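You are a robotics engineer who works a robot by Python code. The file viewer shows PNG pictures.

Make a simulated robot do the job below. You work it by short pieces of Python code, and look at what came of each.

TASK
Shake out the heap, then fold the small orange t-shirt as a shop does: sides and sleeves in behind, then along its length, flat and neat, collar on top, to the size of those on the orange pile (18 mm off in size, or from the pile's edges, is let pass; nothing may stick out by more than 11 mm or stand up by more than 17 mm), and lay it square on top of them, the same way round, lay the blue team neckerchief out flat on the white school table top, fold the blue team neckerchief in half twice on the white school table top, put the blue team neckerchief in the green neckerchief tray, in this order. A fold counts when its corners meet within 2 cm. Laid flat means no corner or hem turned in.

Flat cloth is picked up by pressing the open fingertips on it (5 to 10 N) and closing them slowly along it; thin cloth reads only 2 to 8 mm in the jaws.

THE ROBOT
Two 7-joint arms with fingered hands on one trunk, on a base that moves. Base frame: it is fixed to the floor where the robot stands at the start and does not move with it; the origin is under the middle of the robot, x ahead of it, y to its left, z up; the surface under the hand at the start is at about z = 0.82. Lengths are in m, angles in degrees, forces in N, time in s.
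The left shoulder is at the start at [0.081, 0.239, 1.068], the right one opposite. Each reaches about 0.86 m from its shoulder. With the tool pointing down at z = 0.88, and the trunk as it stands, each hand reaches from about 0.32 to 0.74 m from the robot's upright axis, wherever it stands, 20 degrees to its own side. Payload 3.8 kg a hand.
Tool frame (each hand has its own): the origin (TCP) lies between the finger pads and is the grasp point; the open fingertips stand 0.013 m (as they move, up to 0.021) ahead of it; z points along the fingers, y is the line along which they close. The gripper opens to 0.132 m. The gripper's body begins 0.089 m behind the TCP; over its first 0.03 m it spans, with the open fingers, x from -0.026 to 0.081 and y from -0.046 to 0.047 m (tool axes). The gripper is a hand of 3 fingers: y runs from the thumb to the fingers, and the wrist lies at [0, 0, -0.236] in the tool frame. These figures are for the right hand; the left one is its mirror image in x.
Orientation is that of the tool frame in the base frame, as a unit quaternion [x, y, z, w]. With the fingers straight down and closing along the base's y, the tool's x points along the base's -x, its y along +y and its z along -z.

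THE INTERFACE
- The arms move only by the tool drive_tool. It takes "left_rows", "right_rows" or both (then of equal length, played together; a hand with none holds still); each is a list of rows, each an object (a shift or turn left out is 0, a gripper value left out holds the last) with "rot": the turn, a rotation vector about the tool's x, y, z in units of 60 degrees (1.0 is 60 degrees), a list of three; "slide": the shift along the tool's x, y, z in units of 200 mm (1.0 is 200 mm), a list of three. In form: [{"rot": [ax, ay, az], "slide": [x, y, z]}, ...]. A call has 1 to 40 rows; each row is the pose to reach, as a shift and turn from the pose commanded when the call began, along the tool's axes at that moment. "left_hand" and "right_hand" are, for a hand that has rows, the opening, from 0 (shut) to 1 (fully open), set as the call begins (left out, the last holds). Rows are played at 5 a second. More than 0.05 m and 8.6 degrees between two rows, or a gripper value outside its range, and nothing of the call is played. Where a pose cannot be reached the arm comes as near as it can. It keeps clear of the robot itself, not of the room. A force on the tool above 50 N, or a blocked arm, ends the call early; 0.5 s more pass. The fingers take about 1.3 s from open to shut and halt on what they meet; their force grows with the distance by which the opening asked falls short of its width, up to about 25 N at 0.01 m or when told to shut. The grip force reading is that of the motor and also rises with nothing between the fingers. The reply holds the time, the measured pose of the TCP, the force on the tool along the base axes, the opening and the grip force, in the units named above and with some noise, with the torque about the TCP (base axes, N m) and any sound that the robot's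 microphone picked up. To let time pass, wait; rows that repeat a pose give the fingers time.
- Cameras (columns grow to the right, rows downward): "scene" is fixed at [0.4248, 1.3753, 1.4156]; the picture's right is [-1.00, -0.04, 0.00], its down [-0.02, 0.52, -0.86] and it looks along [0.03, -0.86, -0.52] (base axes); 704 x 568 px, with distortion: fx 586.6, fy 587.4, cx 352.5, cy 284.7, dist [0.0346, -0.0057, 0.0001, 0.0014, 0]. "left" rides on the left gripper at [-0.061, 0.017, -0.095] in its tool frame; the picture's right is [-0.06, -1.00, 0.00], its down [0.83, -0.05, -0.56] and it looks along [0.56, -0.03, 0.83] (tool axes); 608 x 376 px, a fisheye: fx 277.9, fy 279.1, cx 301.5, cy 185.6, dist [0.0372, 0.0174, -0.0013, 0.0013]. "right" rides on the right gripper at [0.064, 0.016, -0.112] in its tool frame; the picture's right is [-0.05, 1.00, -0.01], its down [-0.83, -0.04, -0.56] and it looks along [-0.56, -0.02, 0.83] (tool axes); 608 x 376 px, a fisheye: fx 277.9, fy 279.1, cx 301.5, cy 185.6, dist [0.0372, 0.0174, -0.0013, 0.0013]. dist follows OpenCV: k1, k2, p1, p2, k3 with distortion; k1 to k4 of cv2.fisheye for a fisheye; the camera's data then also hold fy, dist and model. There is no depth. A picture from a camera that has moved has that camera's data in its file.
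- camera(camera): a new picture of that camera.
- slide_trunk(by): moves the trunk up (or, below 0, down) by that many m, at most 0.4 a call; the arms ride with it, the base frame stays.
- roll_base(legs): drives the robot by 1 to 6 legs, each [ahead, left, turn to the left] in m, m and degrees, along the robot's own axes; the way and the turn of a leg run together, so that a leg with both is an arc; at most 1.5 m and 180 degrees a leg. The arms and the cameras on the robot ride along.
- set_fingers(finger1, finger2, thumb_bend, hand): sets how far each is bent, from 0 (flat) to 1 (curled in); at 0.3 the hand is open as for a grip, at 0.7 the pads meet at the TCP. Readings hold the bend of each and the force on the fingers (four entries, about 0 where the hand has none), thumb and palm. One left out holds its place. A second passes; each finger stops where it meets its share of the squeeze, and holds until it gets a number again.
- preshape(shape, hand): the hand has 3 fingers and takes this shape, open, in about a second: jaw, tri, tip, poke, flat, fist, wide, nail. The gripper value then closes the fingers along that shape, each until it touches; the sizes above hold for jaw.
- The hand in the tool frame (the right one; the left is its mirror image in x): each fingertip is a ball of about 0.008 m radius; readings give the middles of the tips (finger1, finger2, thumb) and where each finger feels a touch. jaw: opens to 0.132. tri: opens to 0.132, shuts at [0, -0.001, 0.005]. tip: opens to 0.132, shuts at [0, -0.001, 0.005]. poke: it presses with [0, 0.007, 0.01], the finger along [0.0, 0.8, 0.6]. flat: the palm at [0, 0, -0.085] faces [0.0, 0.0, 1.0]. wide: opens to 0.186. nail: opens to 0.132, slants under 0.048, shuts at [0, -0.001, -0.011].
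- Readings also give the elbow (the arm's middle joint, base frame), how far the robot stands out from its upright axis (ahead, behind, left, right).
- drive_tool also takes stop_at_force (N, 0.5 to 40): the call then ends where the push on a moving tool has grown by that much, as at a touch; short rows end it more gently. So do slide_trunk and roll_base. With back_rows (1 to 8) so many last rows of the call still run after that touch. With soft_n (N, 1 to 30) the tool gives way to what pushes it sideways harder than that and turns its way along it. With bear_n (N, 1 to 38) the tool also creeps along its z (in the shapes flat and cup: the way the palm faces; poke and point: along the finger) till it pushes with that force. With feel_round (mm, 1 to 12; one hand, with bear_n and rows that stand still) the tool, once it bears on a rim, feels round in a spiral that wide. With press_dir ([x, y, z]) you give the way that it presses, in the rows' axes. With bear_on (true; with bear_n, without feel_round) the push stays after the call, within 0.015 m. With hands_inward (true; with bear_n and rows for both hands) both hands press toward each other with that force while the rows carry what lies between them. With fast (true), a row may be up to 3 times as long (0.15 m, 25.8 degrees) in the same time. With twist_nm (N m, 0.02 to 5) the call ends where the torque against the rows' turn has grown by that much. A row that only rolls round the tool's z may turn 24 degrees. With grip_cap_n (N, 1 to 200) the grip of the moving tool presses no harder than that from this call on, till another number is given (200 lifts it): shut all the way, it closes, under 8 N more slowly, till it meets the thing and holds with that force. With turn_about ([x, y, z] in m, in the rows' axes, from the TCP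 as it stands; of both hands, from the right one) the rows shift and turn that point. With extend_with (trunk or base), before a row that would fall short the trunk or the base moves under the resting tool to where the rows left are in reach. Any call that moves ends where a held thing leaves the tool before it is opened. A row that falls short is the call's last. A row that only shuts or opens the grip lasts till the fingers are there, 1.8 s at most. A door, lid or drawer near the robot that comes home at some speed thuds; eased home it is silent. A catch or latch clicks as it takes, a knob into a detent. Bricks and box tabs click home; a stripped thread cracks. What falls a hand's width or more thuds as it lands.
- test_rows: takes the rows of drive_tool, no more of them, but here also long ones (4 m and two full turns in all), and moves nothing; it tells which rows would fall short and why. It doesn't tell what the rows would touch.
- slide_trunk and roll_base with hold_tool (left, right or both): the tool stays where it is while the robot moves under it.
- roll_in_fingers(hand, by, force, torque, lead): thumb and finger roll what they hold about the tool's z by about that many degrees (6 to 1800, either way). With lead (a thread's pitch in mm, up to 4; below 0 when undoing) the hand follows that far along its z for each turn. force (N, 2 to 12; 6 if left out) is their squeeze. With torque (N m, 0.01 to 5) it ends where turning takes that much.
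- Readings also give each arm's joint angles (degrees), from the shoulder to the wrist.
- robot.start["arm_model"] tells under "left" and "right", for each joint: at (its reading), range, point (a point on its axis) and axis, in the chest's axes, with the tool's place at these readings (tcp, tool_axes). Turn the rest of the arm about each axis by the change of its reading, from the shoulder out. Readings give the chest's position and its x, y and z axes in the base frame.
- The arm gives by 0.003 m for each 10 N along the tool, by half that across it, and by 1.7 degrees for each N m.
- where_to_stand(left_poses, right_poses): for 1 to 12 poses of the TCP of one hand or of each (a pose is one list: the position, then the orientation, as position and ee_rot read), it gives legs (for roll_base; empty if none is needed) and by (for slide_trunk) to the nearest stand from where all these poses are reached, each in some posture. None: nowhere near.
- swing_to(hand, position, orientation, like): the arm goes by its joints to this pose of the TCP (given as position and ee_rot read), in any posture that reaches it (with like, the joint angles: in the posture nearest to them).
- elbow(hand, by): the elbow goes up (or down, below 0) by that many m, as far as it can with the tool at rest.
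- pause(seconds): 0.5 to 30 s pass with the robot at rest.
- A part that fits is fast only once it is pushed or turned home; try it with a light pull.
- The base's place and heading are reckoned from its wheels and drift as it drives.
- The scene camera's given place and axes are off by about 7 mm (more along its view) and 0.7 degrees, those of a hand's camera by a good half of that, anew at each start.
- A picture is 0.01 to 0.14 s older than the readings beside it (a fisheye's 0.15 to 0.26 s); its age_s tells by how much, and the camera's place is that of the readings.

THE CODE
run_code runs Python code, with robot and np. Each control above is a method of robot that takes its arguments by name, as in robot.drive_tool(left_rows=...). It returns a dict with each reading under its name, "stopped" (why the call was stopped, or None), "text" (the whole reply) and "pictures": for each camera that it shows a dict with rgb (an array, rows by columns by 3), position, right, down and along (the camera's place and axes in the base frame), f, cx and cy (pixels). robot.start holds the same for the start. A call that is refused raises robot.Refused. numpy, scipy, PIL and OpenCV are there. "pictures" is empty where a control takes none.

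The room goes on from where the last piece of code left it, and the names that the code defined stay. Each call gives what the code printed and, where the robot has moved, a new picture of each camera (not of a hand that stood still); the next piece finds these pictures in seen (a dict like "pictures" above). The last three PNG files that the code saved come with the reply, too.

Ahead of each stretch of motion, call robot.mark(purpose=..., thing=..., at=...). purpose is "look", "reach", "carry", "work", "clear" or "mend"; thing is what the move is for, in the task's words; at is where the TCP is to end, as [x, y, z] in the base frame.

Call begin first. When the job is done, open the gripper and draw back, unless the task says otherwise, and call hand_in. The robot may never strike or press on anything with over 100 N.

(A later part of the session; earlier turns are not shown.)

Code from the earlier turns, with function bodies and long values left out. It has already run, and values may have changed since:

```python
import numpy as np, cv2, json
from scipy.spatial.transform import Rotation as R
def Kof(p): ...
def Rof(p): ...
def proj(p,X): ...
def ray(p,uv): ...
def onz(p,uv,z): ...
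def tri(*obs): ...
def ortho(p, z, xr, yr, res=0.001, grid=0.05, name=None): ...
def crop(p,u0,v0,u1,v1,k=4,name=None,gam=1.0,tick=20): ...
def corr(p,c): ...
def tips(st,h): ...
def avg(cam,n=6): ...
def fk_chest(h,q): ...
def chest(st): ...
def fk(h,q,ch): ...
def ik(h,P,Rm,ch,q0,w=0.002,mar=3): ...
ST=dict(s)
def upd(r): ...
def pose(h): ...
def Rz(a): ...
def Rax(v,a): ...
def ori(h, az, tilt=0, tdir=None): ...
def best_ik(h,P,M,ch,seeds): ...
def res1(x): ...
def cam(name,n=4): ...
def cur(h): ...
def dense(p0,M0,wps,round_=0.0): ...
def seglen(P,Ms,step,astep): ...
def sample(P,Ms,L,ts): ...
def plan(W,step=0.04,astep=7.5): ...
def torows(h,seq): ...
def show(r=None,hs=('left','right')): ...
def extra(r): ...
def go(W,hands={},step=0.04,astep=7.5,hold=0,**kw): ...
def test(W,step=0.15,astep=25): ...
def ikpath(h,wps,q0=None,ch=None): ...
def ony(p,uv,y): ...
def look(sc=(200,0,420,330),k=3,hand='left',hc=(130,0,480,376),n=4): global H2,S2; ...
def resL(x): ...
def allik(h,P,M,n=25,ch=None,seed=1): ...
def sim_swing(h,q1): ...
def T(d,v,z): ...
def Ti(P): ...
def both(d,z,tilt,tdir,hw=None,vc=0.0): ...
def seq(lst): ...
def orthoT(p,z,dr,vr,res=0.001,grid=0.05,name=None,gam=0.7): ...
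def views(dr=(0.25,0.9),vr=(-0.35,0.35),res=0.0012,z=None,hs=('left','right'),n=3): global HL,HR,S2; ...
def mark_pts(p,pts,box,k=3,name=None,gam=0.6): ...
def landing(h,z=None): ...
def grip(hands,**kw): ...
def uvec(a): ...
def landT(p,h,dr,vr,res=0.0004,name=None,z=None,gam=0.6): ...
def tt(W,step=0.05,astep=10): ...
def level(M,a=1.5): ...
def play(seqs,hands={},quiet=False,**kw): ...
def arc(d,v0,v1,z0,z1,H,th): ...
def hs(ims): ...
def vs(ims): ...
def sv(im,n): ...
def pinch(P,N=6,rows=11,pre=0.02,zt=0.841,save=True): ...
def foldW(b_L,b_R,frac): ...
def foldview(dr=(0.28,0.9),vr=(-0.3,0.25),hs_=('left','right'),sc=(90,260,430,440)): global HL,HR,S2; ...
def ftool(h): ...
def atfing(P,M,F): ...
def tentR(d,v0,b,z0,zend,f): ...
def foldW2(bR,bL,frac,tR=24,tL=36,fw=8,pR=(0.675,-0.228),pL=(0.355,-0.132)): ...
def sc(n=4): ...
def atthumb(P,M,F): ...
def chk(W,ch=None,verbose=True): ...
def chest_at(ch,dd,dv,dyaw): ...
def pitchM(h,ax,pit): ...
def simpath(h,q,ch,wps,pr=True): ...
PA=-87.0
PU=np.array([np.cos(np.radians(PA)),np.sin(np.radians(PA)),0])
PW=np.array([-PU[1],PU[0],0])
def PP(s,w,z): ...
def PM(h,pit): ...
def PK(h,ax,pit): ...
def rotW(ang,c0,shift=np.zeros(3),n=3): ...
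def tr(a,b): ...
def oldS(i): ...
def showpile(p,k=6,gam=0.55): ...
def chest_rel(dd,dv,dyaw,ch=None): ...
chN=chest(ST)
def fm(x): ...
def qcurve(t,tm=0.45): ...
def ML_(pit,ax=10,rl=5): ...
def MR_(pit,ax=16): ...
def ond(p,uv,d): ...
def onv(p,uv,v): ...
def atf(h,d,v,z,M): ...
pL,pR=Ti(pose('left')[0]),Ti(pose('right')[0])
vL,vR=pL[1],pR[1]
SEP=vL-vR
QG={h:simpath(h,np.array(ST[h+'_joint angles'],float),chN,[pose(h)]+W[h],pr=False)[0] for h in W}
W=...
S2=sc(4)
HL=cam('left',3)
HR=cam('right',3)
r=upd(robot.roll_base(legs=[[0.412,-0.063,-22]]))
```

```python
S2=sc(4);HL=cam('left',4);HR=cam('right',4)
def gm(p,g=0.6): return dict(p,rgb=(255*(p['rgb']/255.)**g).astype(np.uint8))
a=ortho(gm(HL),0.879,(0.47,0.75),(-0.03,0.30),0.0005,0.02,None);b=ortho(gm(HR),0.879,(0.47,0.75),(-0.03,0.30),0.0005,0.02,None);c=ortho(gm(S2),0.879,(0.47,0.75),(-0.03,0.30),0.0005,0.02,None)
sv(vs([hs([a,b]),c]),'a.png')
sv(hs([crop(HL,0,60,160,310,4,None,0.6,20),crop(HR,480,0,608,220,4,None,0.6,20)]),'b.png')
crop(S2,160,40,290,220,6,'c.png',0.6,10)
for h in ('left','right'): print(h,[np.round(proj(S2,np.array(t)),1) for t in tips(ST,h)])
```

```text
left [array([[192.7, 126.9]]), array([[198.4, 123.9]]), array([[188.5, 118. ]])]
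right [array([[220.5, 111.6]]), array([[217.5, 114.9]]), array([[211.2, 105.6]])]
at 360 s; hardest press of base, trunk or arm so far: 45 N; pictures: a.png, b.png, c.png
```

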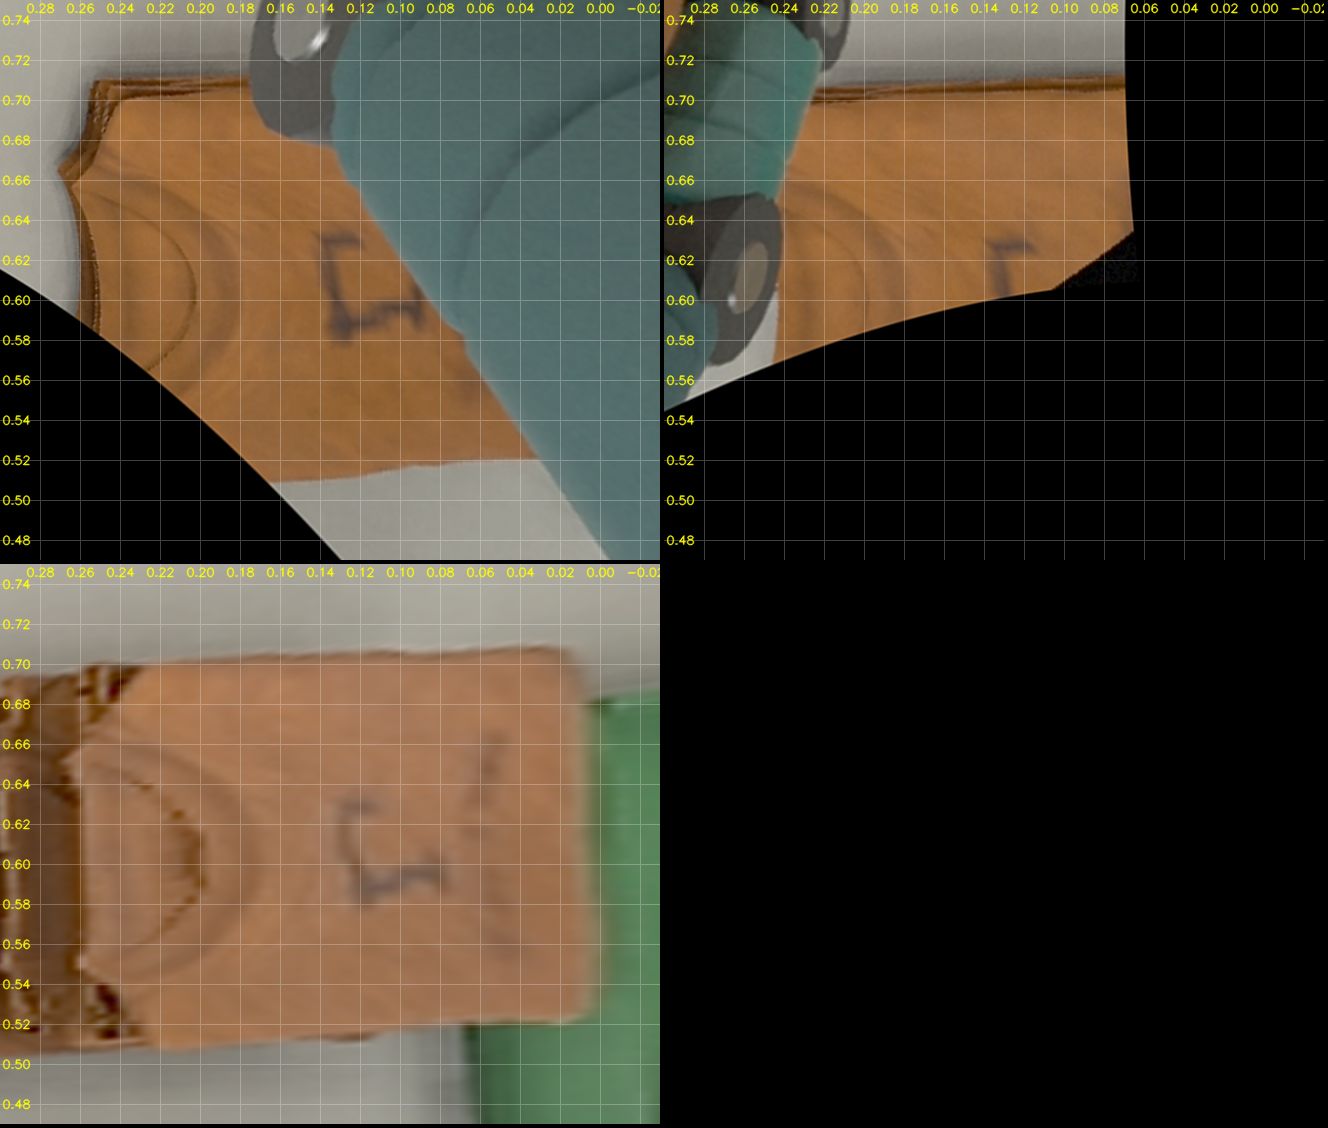

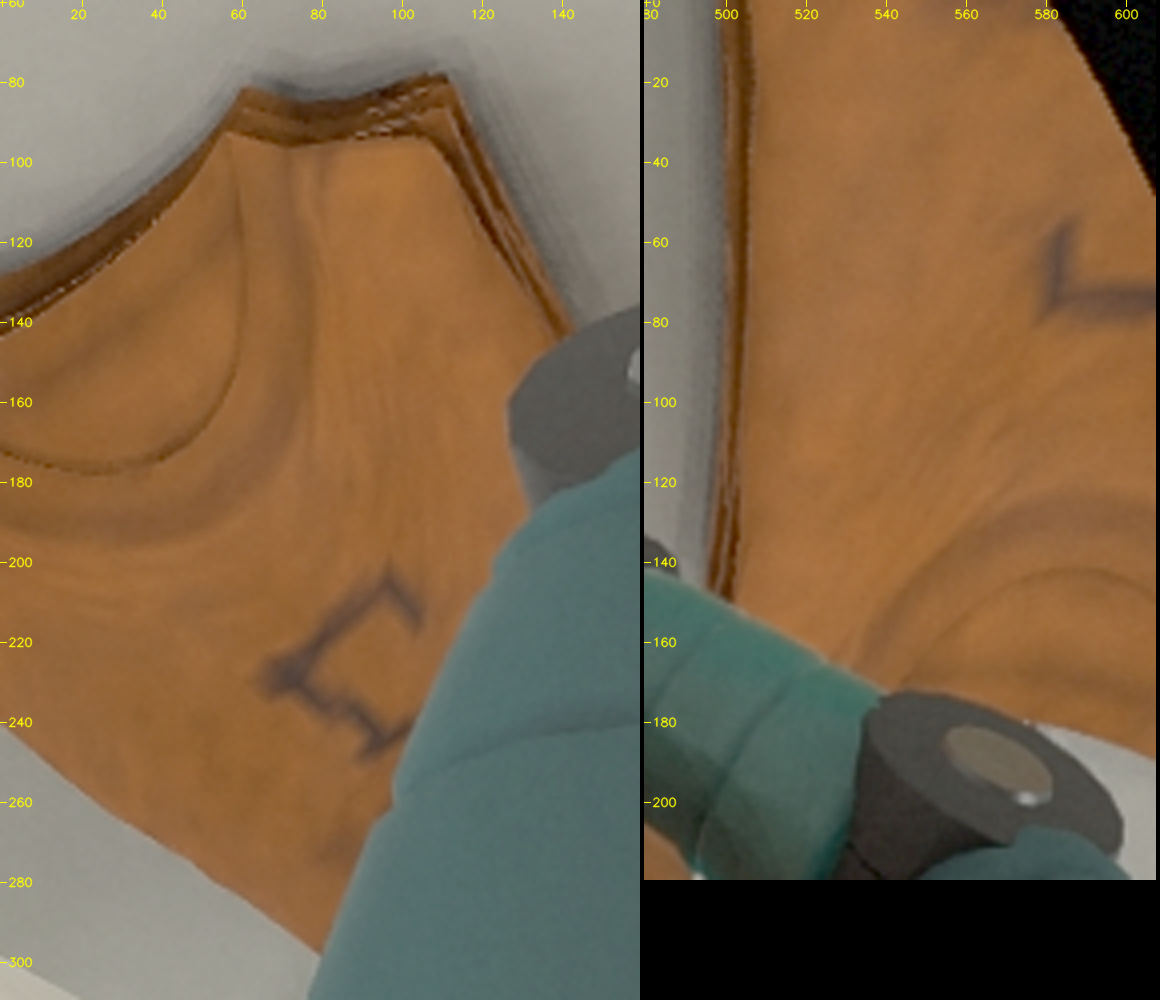

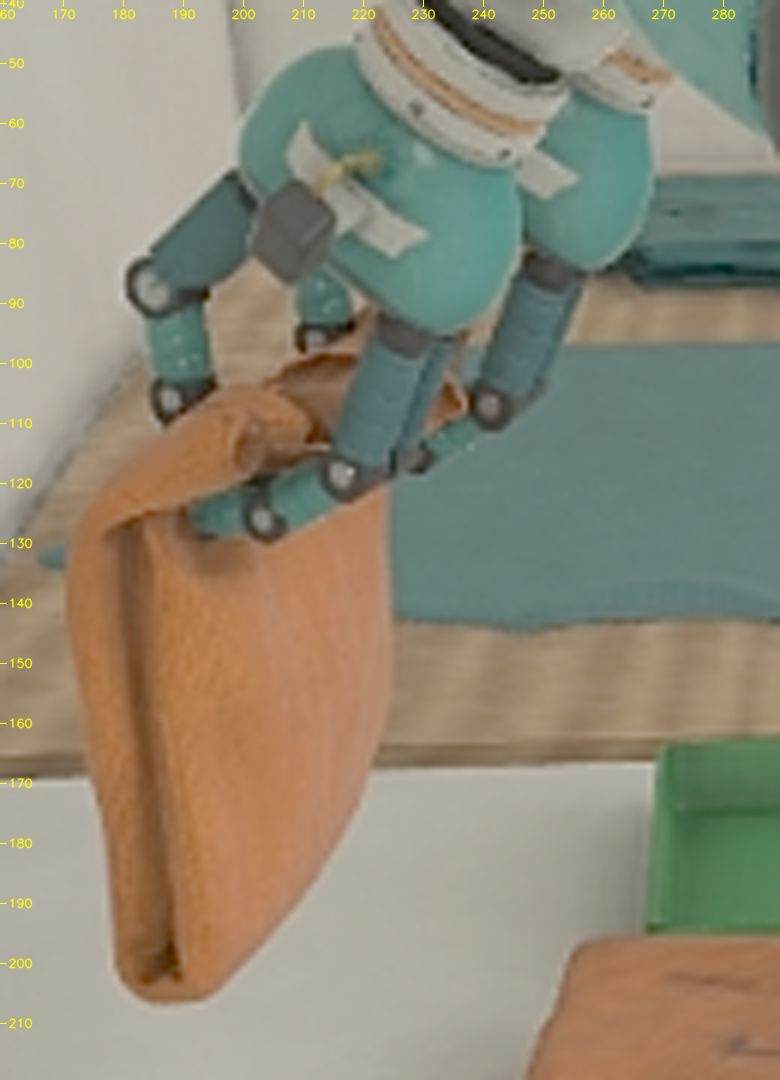

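```python
PF=np.array([0.614,0.016,0.0])
GS={'left':(0.185,0.039,11),'right':(0.166,-0.058,17)}
def pair(s,z,pit,w=0.0,yaw=0.0):
    Rp=Rz(yaw)@Rax(PW,90-pit);C=PP(s,w-0.0095,z);o={}
    for h,(sh,wh,off) in GS.items():
        o[h]=(C+Rp@(-(sh-0.1755)*PU+(wh+0.0095)*PW),Rp@PK(h,PA+off,90))
    return o
def rigid(A,B,n=4,lift=0):
    Ca=(A['left'][0]+A['right'][0])/2;Cb=(B['left'][0]+B['right'][0])/2
    rv=(R.from_matrix(B['left'][1]@A['left'][1].T).as_rotvec()+R.from_matrix(B['right'][1]@A['right'][1].T).as_rotvec())/2
    Rf=R.from_rotvec(rv).as_matrix();W={h:[] for h in A}
    for f in np.arange(1,n+1)/n:
        Rr_=R.from_rotvec(rv*f).as_matrix()
        for h in A:
            off=(1-f)*(A[h][0]-Ca)+f*Rf.T@(B[h][0]-Cb);res=R.from_matrix(Rf.T@B[h][1]@A[h][1].T).as_rotvec()
            W[h].append((Ca+(Cb-Ca)*f+Rr_@off+[0,0,lift*np.sin(np.pi*f)],Rr_@R.from_rotvec(res*f).as_matrix()@A[h][1]))
    return W
def cat(*Ws):
    o={}
    for w in Ws:
        for h,v in w.items(): o.setdefault(h,[]).extend(v if isinstance(v,list) else [v])
    return o
now=lambda:{h:pose(h) for h in ('left','right')}
print(pair(0.03,1.1,38)['left'][1][:,2])
W=rigid(now(),pair(0.035,1.105,38))
Wall=cat(W,pair(0.05,1.055,40),pair(0.13,0.99,50),pair(0.175,0.905,65),pair(0.26,0.905,65))
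chk(Wall)
```

```text
[ 0.2222 -0.5935 -0.7735]
left ok margins [ 14.  58.  42.  21.  31.  50. 116.] q4max 123 |q6|min 7 elbow zmin 1.066 err 0.0 end [ 103.   81.  -87.  123. -129.    7.   32.]
right ok margins [23. 24. 35. 26. 69.  3. 59.] q4max 118 |q6|min 89 elbow zmin 1.178 err 0.0 end [ 145.    1. -111.   88.   95. -112.  -12.]
at 360 s; hardest press of base, trunk or arm so far: 45 N; pictures: scene
```

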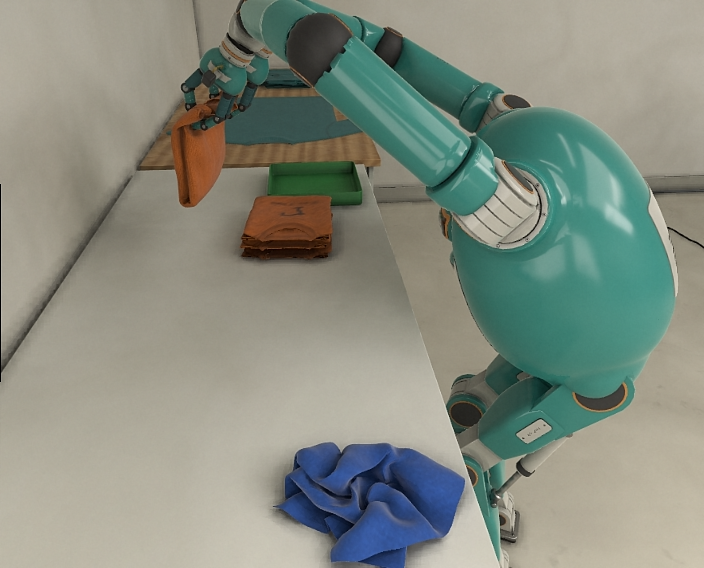

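```python
r=go(W,step=0.025,astep=6)
S2=sc(4);HL=cam('left',3);HR=cam('right',3)
sv(vs([crop(HL,0,0,608,376,2,None,0.5,50),crop(HR,0,0,608,376,2,None,0.5,50)]),'b.png');crop(S2,220,60,370,270,6,'c.png',0.6,10)
```

```text
> left joints allow a turn about the tool's z of: [170.0, -200.0]
  > right joints allow a turn about the tool's z of: [210.0, -130.0]
  > hardest press of base, trunk or arm so far: 45 N
  > stops so far: 1
left [0.6525 0.0587 1.1118] z [ 0.22 -0.6  -0.77] y [-0.04  0.79 -0.62] w 0.0019 gf 20.2 F [-0.4, 0.3, -0.4] q [144.8, 34.2, -85.8, 68.7, -68.7, 58.1, -2.0]
right [0.556  0.0419 1.0968] z [ 0.32 -0.57 -0.75] y [-0.04  0.79 -0.62] w 0.0013 gf 19.8 F [2.4, -2.3, 0.6] q [150.7, 63.8, -91.2, 112.6, 90.2, -110.1, -40.3]
at 364 s; hardest press of base, trunk or arm so far: 45 N; pictures: scene, right, left, b.png, c.png
```

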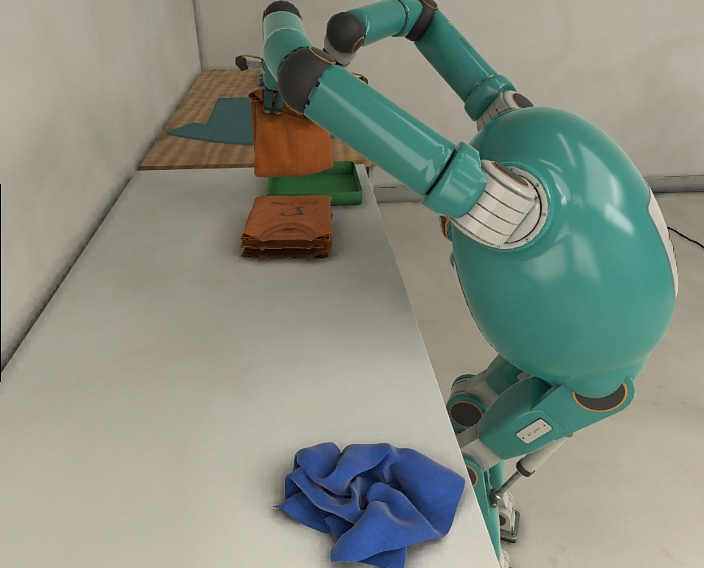

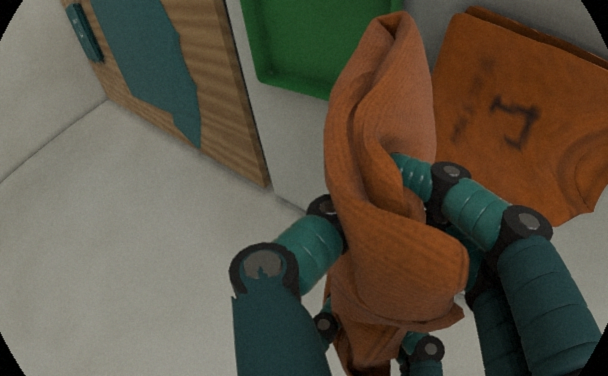

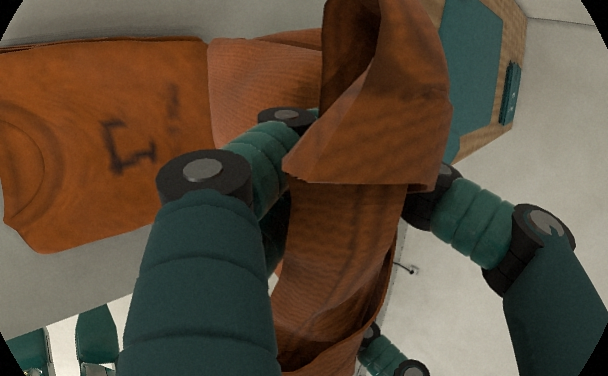

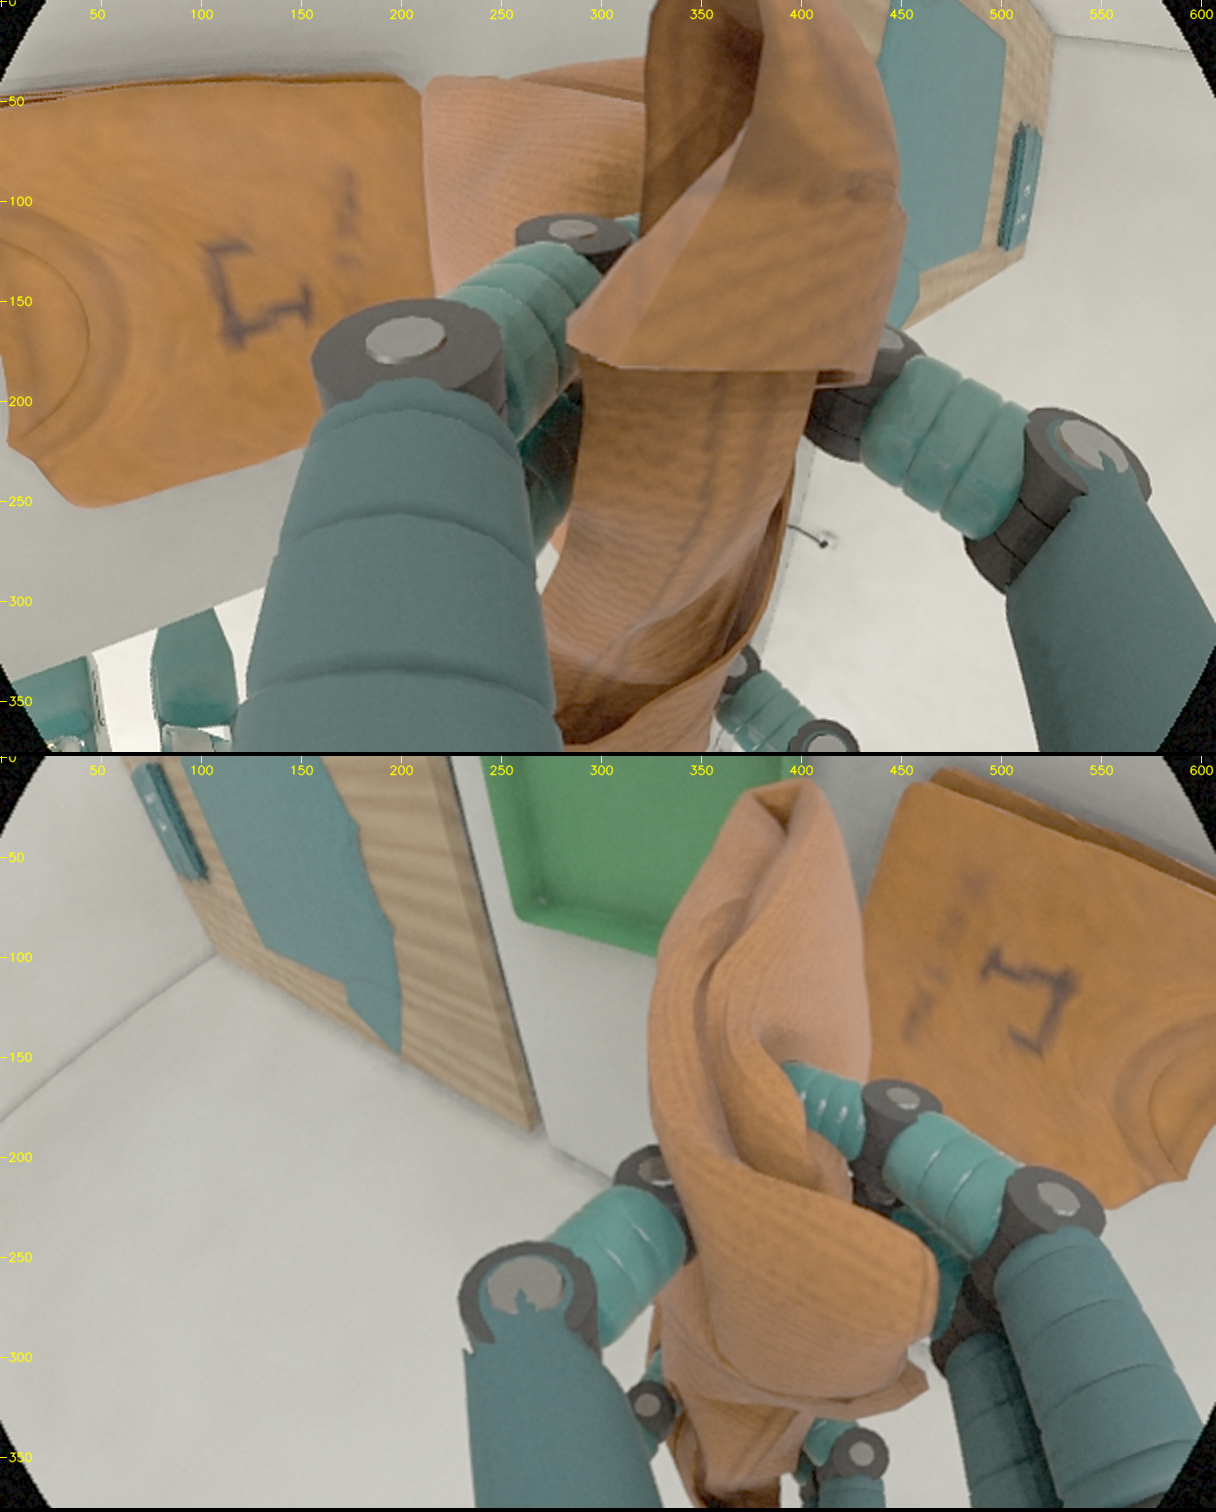

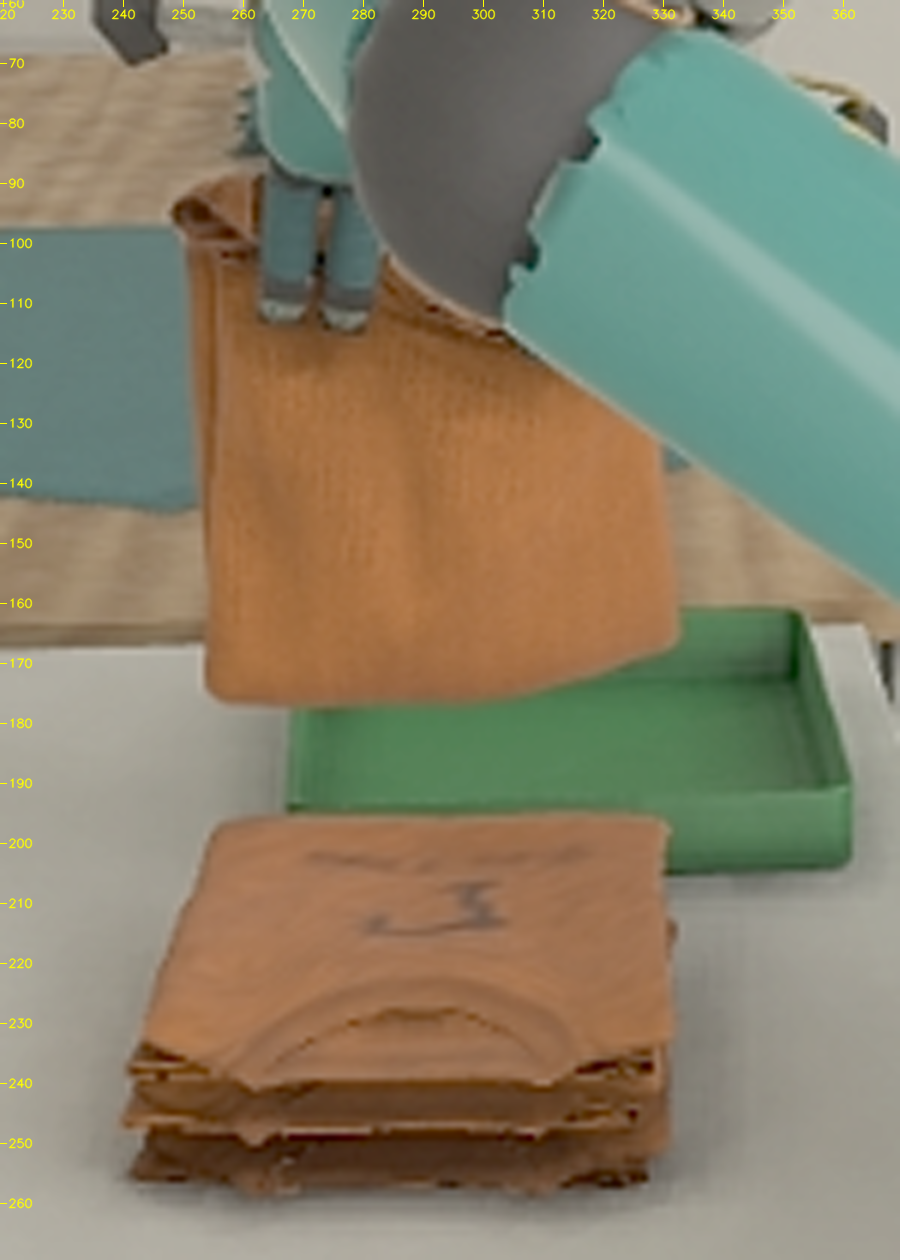

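```python
def PPi(P):
    P=np.array(P).reshape(-1,3)[0];d=P-PF;return np.array([-d@PU,d@PW,P[2]]).round(4)
for n,obs in [('logo knob',[(HL,(116,165)),(HR,(530,115))]),('logo corner',[(HL,(103,123)),(HR,(519,147))]),('logo foot',[(HL,(152,150)),(HR,(495,104))])]:
    X,e=tri(*obs);print(n,PPi(X),e)
for n,p,uv in [('far fold corner',HL,(206,42)),('far edge',HL,(100,43)),('near shoulder',HL,(38,251)),('near neck',HL,(4,221)),('near edge',HL,(140,228)),('near fold corner',HR,(454,15)),('fold edge',HR,(432,75)),('near edge',HR,(600,64)),('far shoulder',HR,(556,226)),('far neck',HR,(592,211))]:
    print(n,PPi(onz(p,uv,0.878)))
for n,uv in [('ffc',(255,197)),('nfc',(331,196)),('fsh',(243,233)),('nsh',(331,233)),('fneck',(262,240.5)),('nneck',(310,240)),('knob',(301,214))]: print('scene',n,PPi(onz(S2,uv,0.878)))
S2o=dict(S2,position=S2['position']+[0,0.010,0])
for n,obs in [('foldL',[(S2o,(255,175.5)),(HL,(216,39))]),('foldR',[(S2o,(332,166)),(HR,(398,13))]),('foldmid',[(S2o,(303,176)),(HR,(434,150))])]:
    X,e=tri(*obs);print(n,PPi(X),e)
print({h:PPi(pose(h)[0]) for h in GS})
```

```text
logo knob [ 0.1128 -0.0164  0.8756] [0.0005, 0.0005]
logo corner [0.12   0.0264 0.8718] [0.0003, 0.0003]
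logo foot [ 0.074  -0.0089  0.8725] [0.0007, 0.0007]
far fold corner [0.0112 0.0995 0.878 ]
far edge [0.1162 0.1013 0.878 ]
near shoulder [ 0.2184 -0.0872  0.878 ]
near neck [ 0.2405 -0.0463  0.878 ]
near edge [ 0.1019 -0.0916  0.878 ]
near fold corner [ 0.0082 -0.0845  0.878 ]
fold edge [ 0.0008 -0.0153  0.878 ]
near edge [ 0.1475 -0.0933  0.878 ]
far shoulder [0.2195 0.097  0.878 ]
far neck [0.239  0.0496 0.878 ]
scene ffc [-0.0046  0.0965  0.878 ]
scene nfc [-0.0066 -0.0924  0.878 ]
scene fsh [0.2059 0.0972 0.878 ]
scene nsh [ 0.2107 -0.0945  0.878 ]
scene fneck [0.2444 0.0517 0.878 ]
scene nneck [ 0.2445 -0.0501  0.878 ]
scene knob [ 0.1047 -0.0235  0.878 ]
foldL [0.0239 0.0926 0.9402] [0.0031, 0.0031]
foldR [-0.0236 -0.0931  0.9469] [0.0026, 0.0026]
foldmid [ 0.0406 -0.0111  0.9582] [0.021, 0.021]
{'left': array([0.0406, 0.0407, 1.1118]), 'right': array([ 0.0289, -0.0566,  1.0968])}
at 364 s; hardest press of base, trunk or arm so far: 45 N; pictures: none, as the robot has not moved
```

```python
w0=0.003
W=cat(pair(0.012,1.05,38,w0),pair(0.025,1.03,40,w0),pair(0.06,1.005,44,w0),pair(0.10,0.975,48,w0),pair(0.138,0.94,52,w0))
if chk(W): r=go(W,step=0.014,astep=4)
S2=sc(4);HL=cam('left',3);HR=cam('right',3)
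sv(vs([crop(HL,0,0,608,376,2,None,0.5,50),crop(HR,0,0,608,376,2,None,0.5,50)]),'b.png');crop(S2,220,120,370,270,6,'c.png',0.6,10)
```

```text
left ok margins [ 28.  55.  52.  35.  56.  60. 145.] q4max 109 |q6|min 26 elbow zmin 1.162 err 0.0 end [ 126.   58.  -94.  109. -108.   26.   27.]
right ok margins [ 23.  56.  46.  24.  77.   3. 134.] q4max 120 |q6|min 106 elbow zmin 1.203 err 0.0 end [ 139.   33. -101.  113.   83. -112.  -12.]
  > left joints allow a turn about the tool's z of: [270.0, -210.0]
  > right joints allow a turn about the tool's z of: [180.0, -160.0]
  > hardest press of base, trunk or arm so far: 45 N
  > stops so far: 1
left [0.6465 0.1634 0.9466] z [ 0.23 -0.76 -0.61] y [-0.04  0.62 -0.79] w 0.0019 gf 20.7 F [0.0, 0.0, 0.0] q [128.5, 58.2, -97.9, 109.6, -108.1, 23.7, 29.7]
right [0.5518 0.1432 0.9344] z [ 0.33 -0.74 -0.59] y [-0.03  0.62 -0.79] w 0.0015 gf 20.0 F [2.1, -1.5, 0.4] q [147.6, 30.7, -110.8, 113.2, 88.6, -101.7, -10.7]
at 369 s; hardest press of base, trunk or arm so far: 45 N; pictures: scene, right, left, b.png, c.png
```

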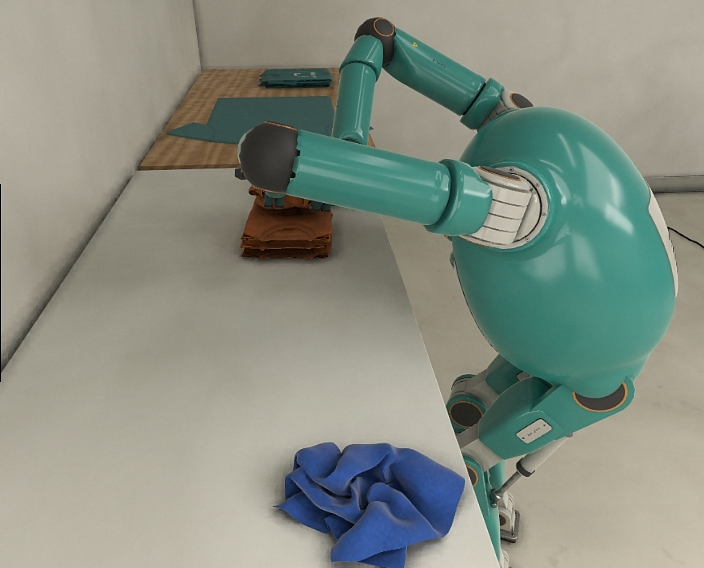

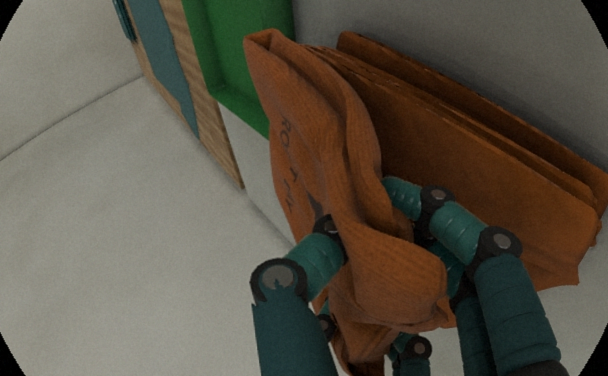

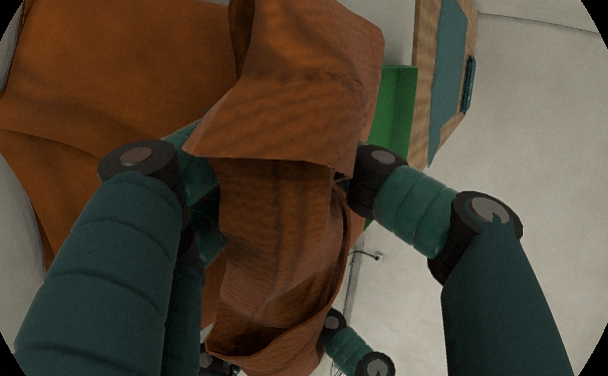

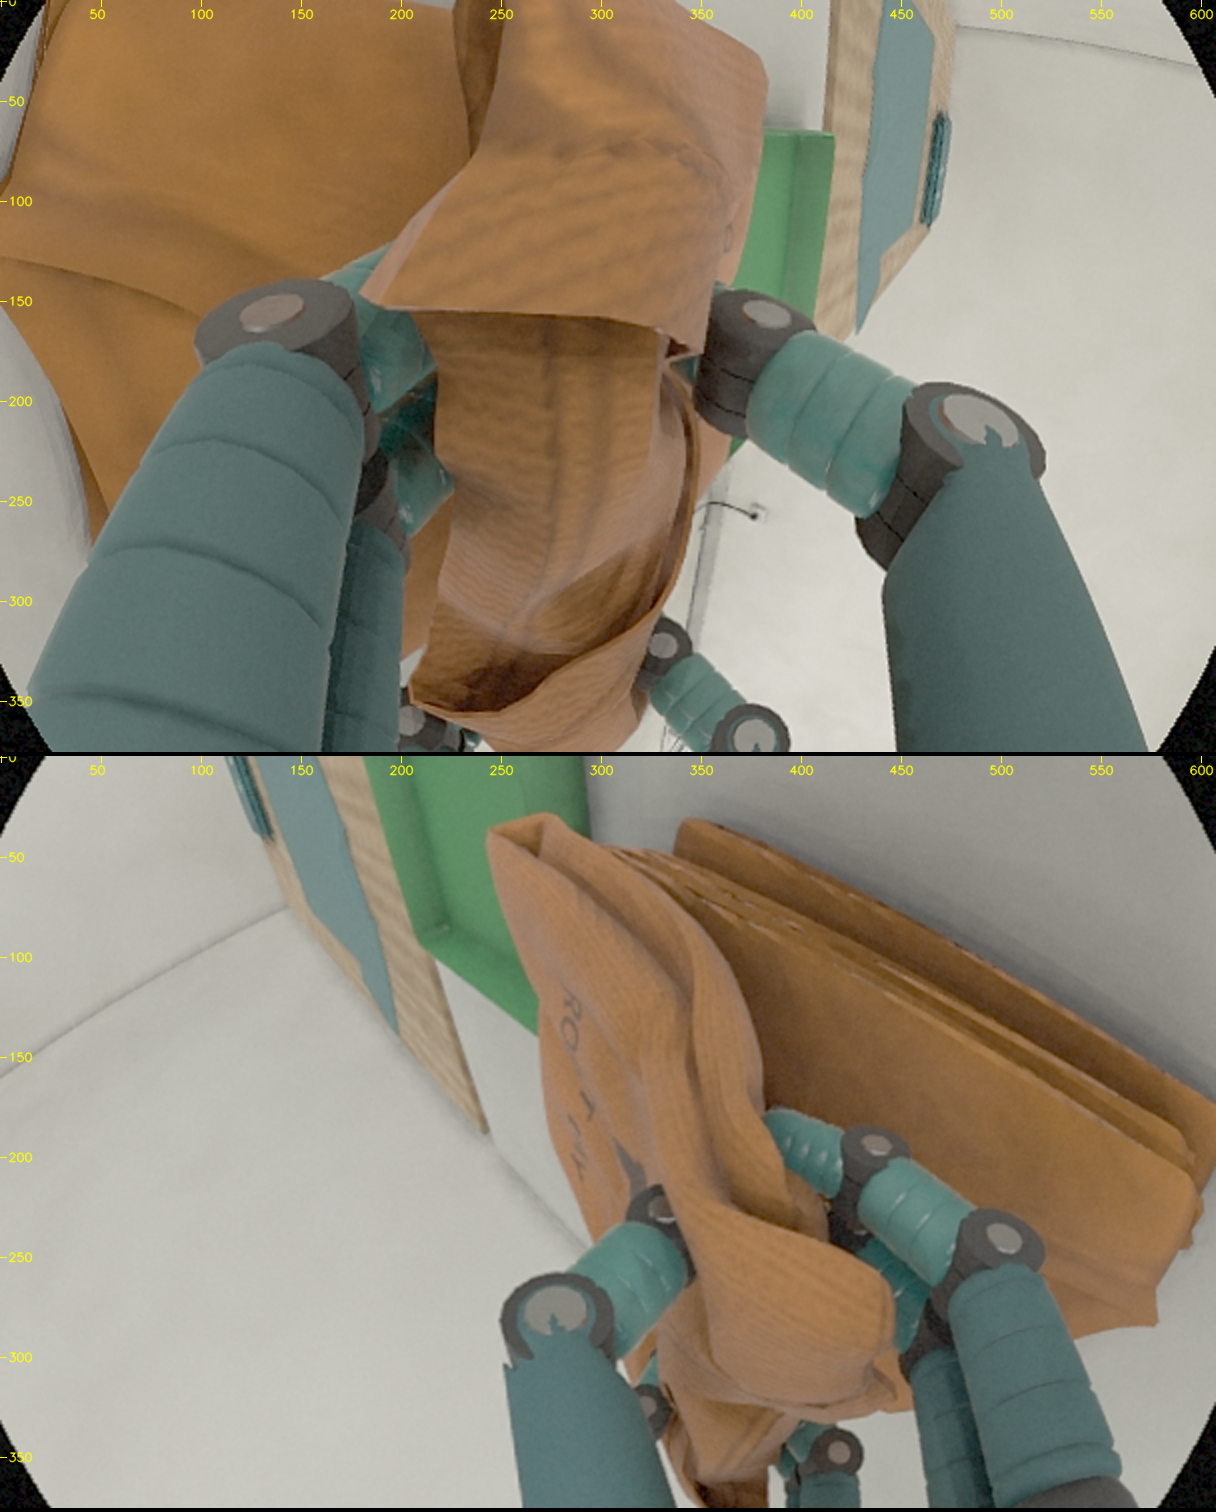

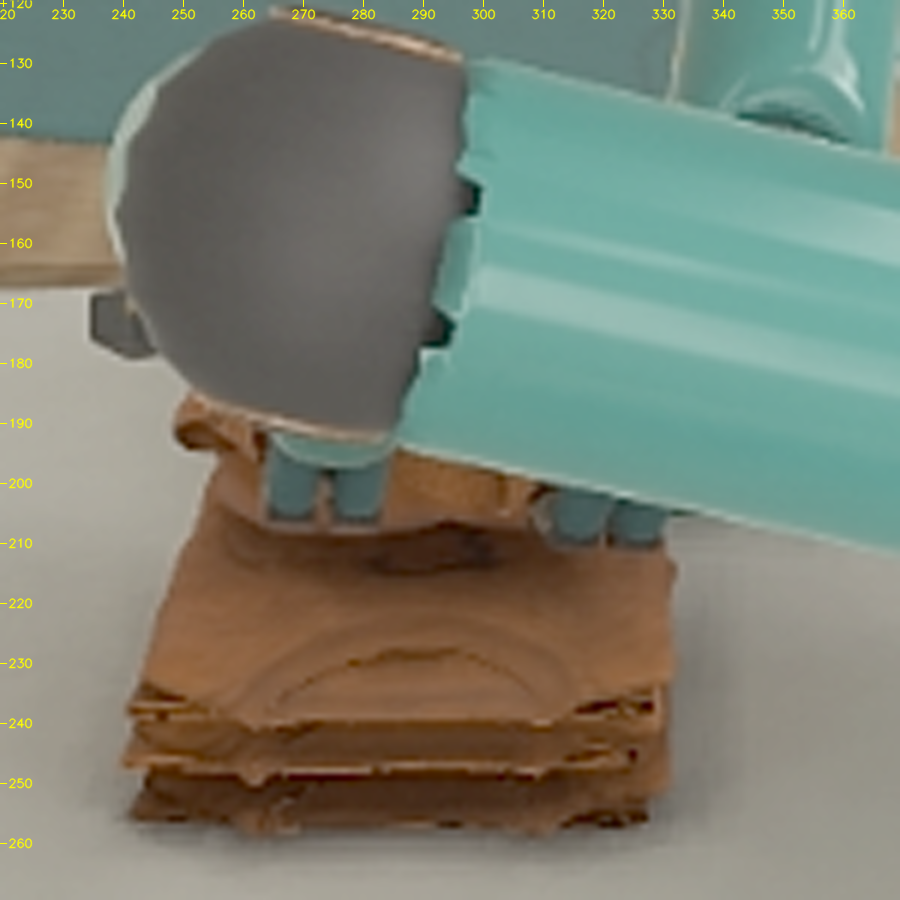

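```python
def onw(p,uv,w):
    r=ray(p,uv)[0];o=p['position'];t=(w-PPi(o)[1])/(r@PW);return PPi(o+t*r)
print(PPi(HR['position']),PPi(HL['position']))
for uv in [(244,38),(272,29),(305,46),(342,33)]: print(uv,[onw(HR,uv,w) for w in (-0.08,-0.09,-0.10)])
print('far top',[PPi(onz(HL,(381,33),z)) for z in (0.895,0.905)])
W=cat(pair(0.158,0.918,53,w0),pair(0.168,0.903,52,w0))
if chk(W): r=go(W,step=0.01,astep=4,stop_at_force=4)
S2=sc(4);HL=cam('left',3);HR=cam('right',3)
sv(vs([crop(HL,0,0,608,376,2,None,0.5,50),crop(HR,0,0,608,376,2,None,0.5,50)]),'b.png');crop(S2,220,150,370,270,6,'c.png',0.6,10)
```

```text
[ 0.1694 -0.1678  0.9993] [0.2236 0.0685 1.0012]
(244, 38) [array([-0.0524, -0.08  ,  0.8894]), array([-0.0272, -0.09  ,  0.902 ]), array([-0.0019, -0.1   ,  0.9145])]
(272, 29) [array([-0.0519, -0.08  ,  0.8596]), array([-0.0267, -0.09  ,  0.8755]), array([-0.0015, -0.1   ,  0.8914])]
(305, 46) [array([ 0.0033, -0.08  ,  0.8655]), array([ 0.0222, -0.09  ,  0.8808]), array([ 0.0411, -0.1   ,  0.896 ])]
(342, 33) [array([ 0.0013, -0.08  ,  0.8218]), array([ 0.0204, -0.09  ,  0.842 ]), array([ 0.0396, -0.1   ,  0.8622])]
far top [array([-0.0266,  0.1117,  0.895 ]), array([-0.003 ,  0.1077,  0.905 ])]
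left ok margins [ 45.  84.  49.  31.  47.  93. 140.] q4max 113 |q6|min 22 elbow zmin 1.148 err 0.0 end [ 122.   62.  -98.  113. -117.   22.   32.]
right ok margins [ 24.  46.  36.  33.  75.  13. 163.] q4max 111 |q6|min 101 elbow zmin 1.216 err 0.0 end [ 144.   23. -111.  108.   88. -101.   -7.]
  > left joints allow a turn about the tool's z of: [260.0, -220.0]
  > right joints allow a turn about the tool's z of: [180.0, -160.0]
  > hardest press of base, trunk or arm so far: 45 N
  > stops so far: 1
  > stopped in row 5 (right hand): the force on the tool changed by as much as was asked; the commanded pose now lies on the row's line, as far along as the tool got
STOPPED: stopped in row 5 (right hand): the force on the tool changed by as much as was asked; the commanded pose now lies on the row's line, as far along as the tool got
left [0.6476 0.1853 0.9216] z [ 0.23 -0.77 -0.6 ] y [-0.04  0.61 -0.8 ] w 0.0019 gf 20.2 F [-0.2, 0.1, -0.9] q [124.9, 61.4, -98.2, 112.5, -114.6, 21.6, 32.5]
right [0.5518 0.1648 0.9104] z [ 0.34 -0.74 -0.58] y [-0.03  0.6  -0.8 ] w 0.0013 gf 19.9 F [0.5, 0.2, 0.1] q [145.4, 25.4, -110.6, 109.9, 88.5, -102.5, -8.5]
at 374 s; hardest press of base, trunk or arm so far: 45 N; pictures: scene, right, left, b.png, c.png
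```

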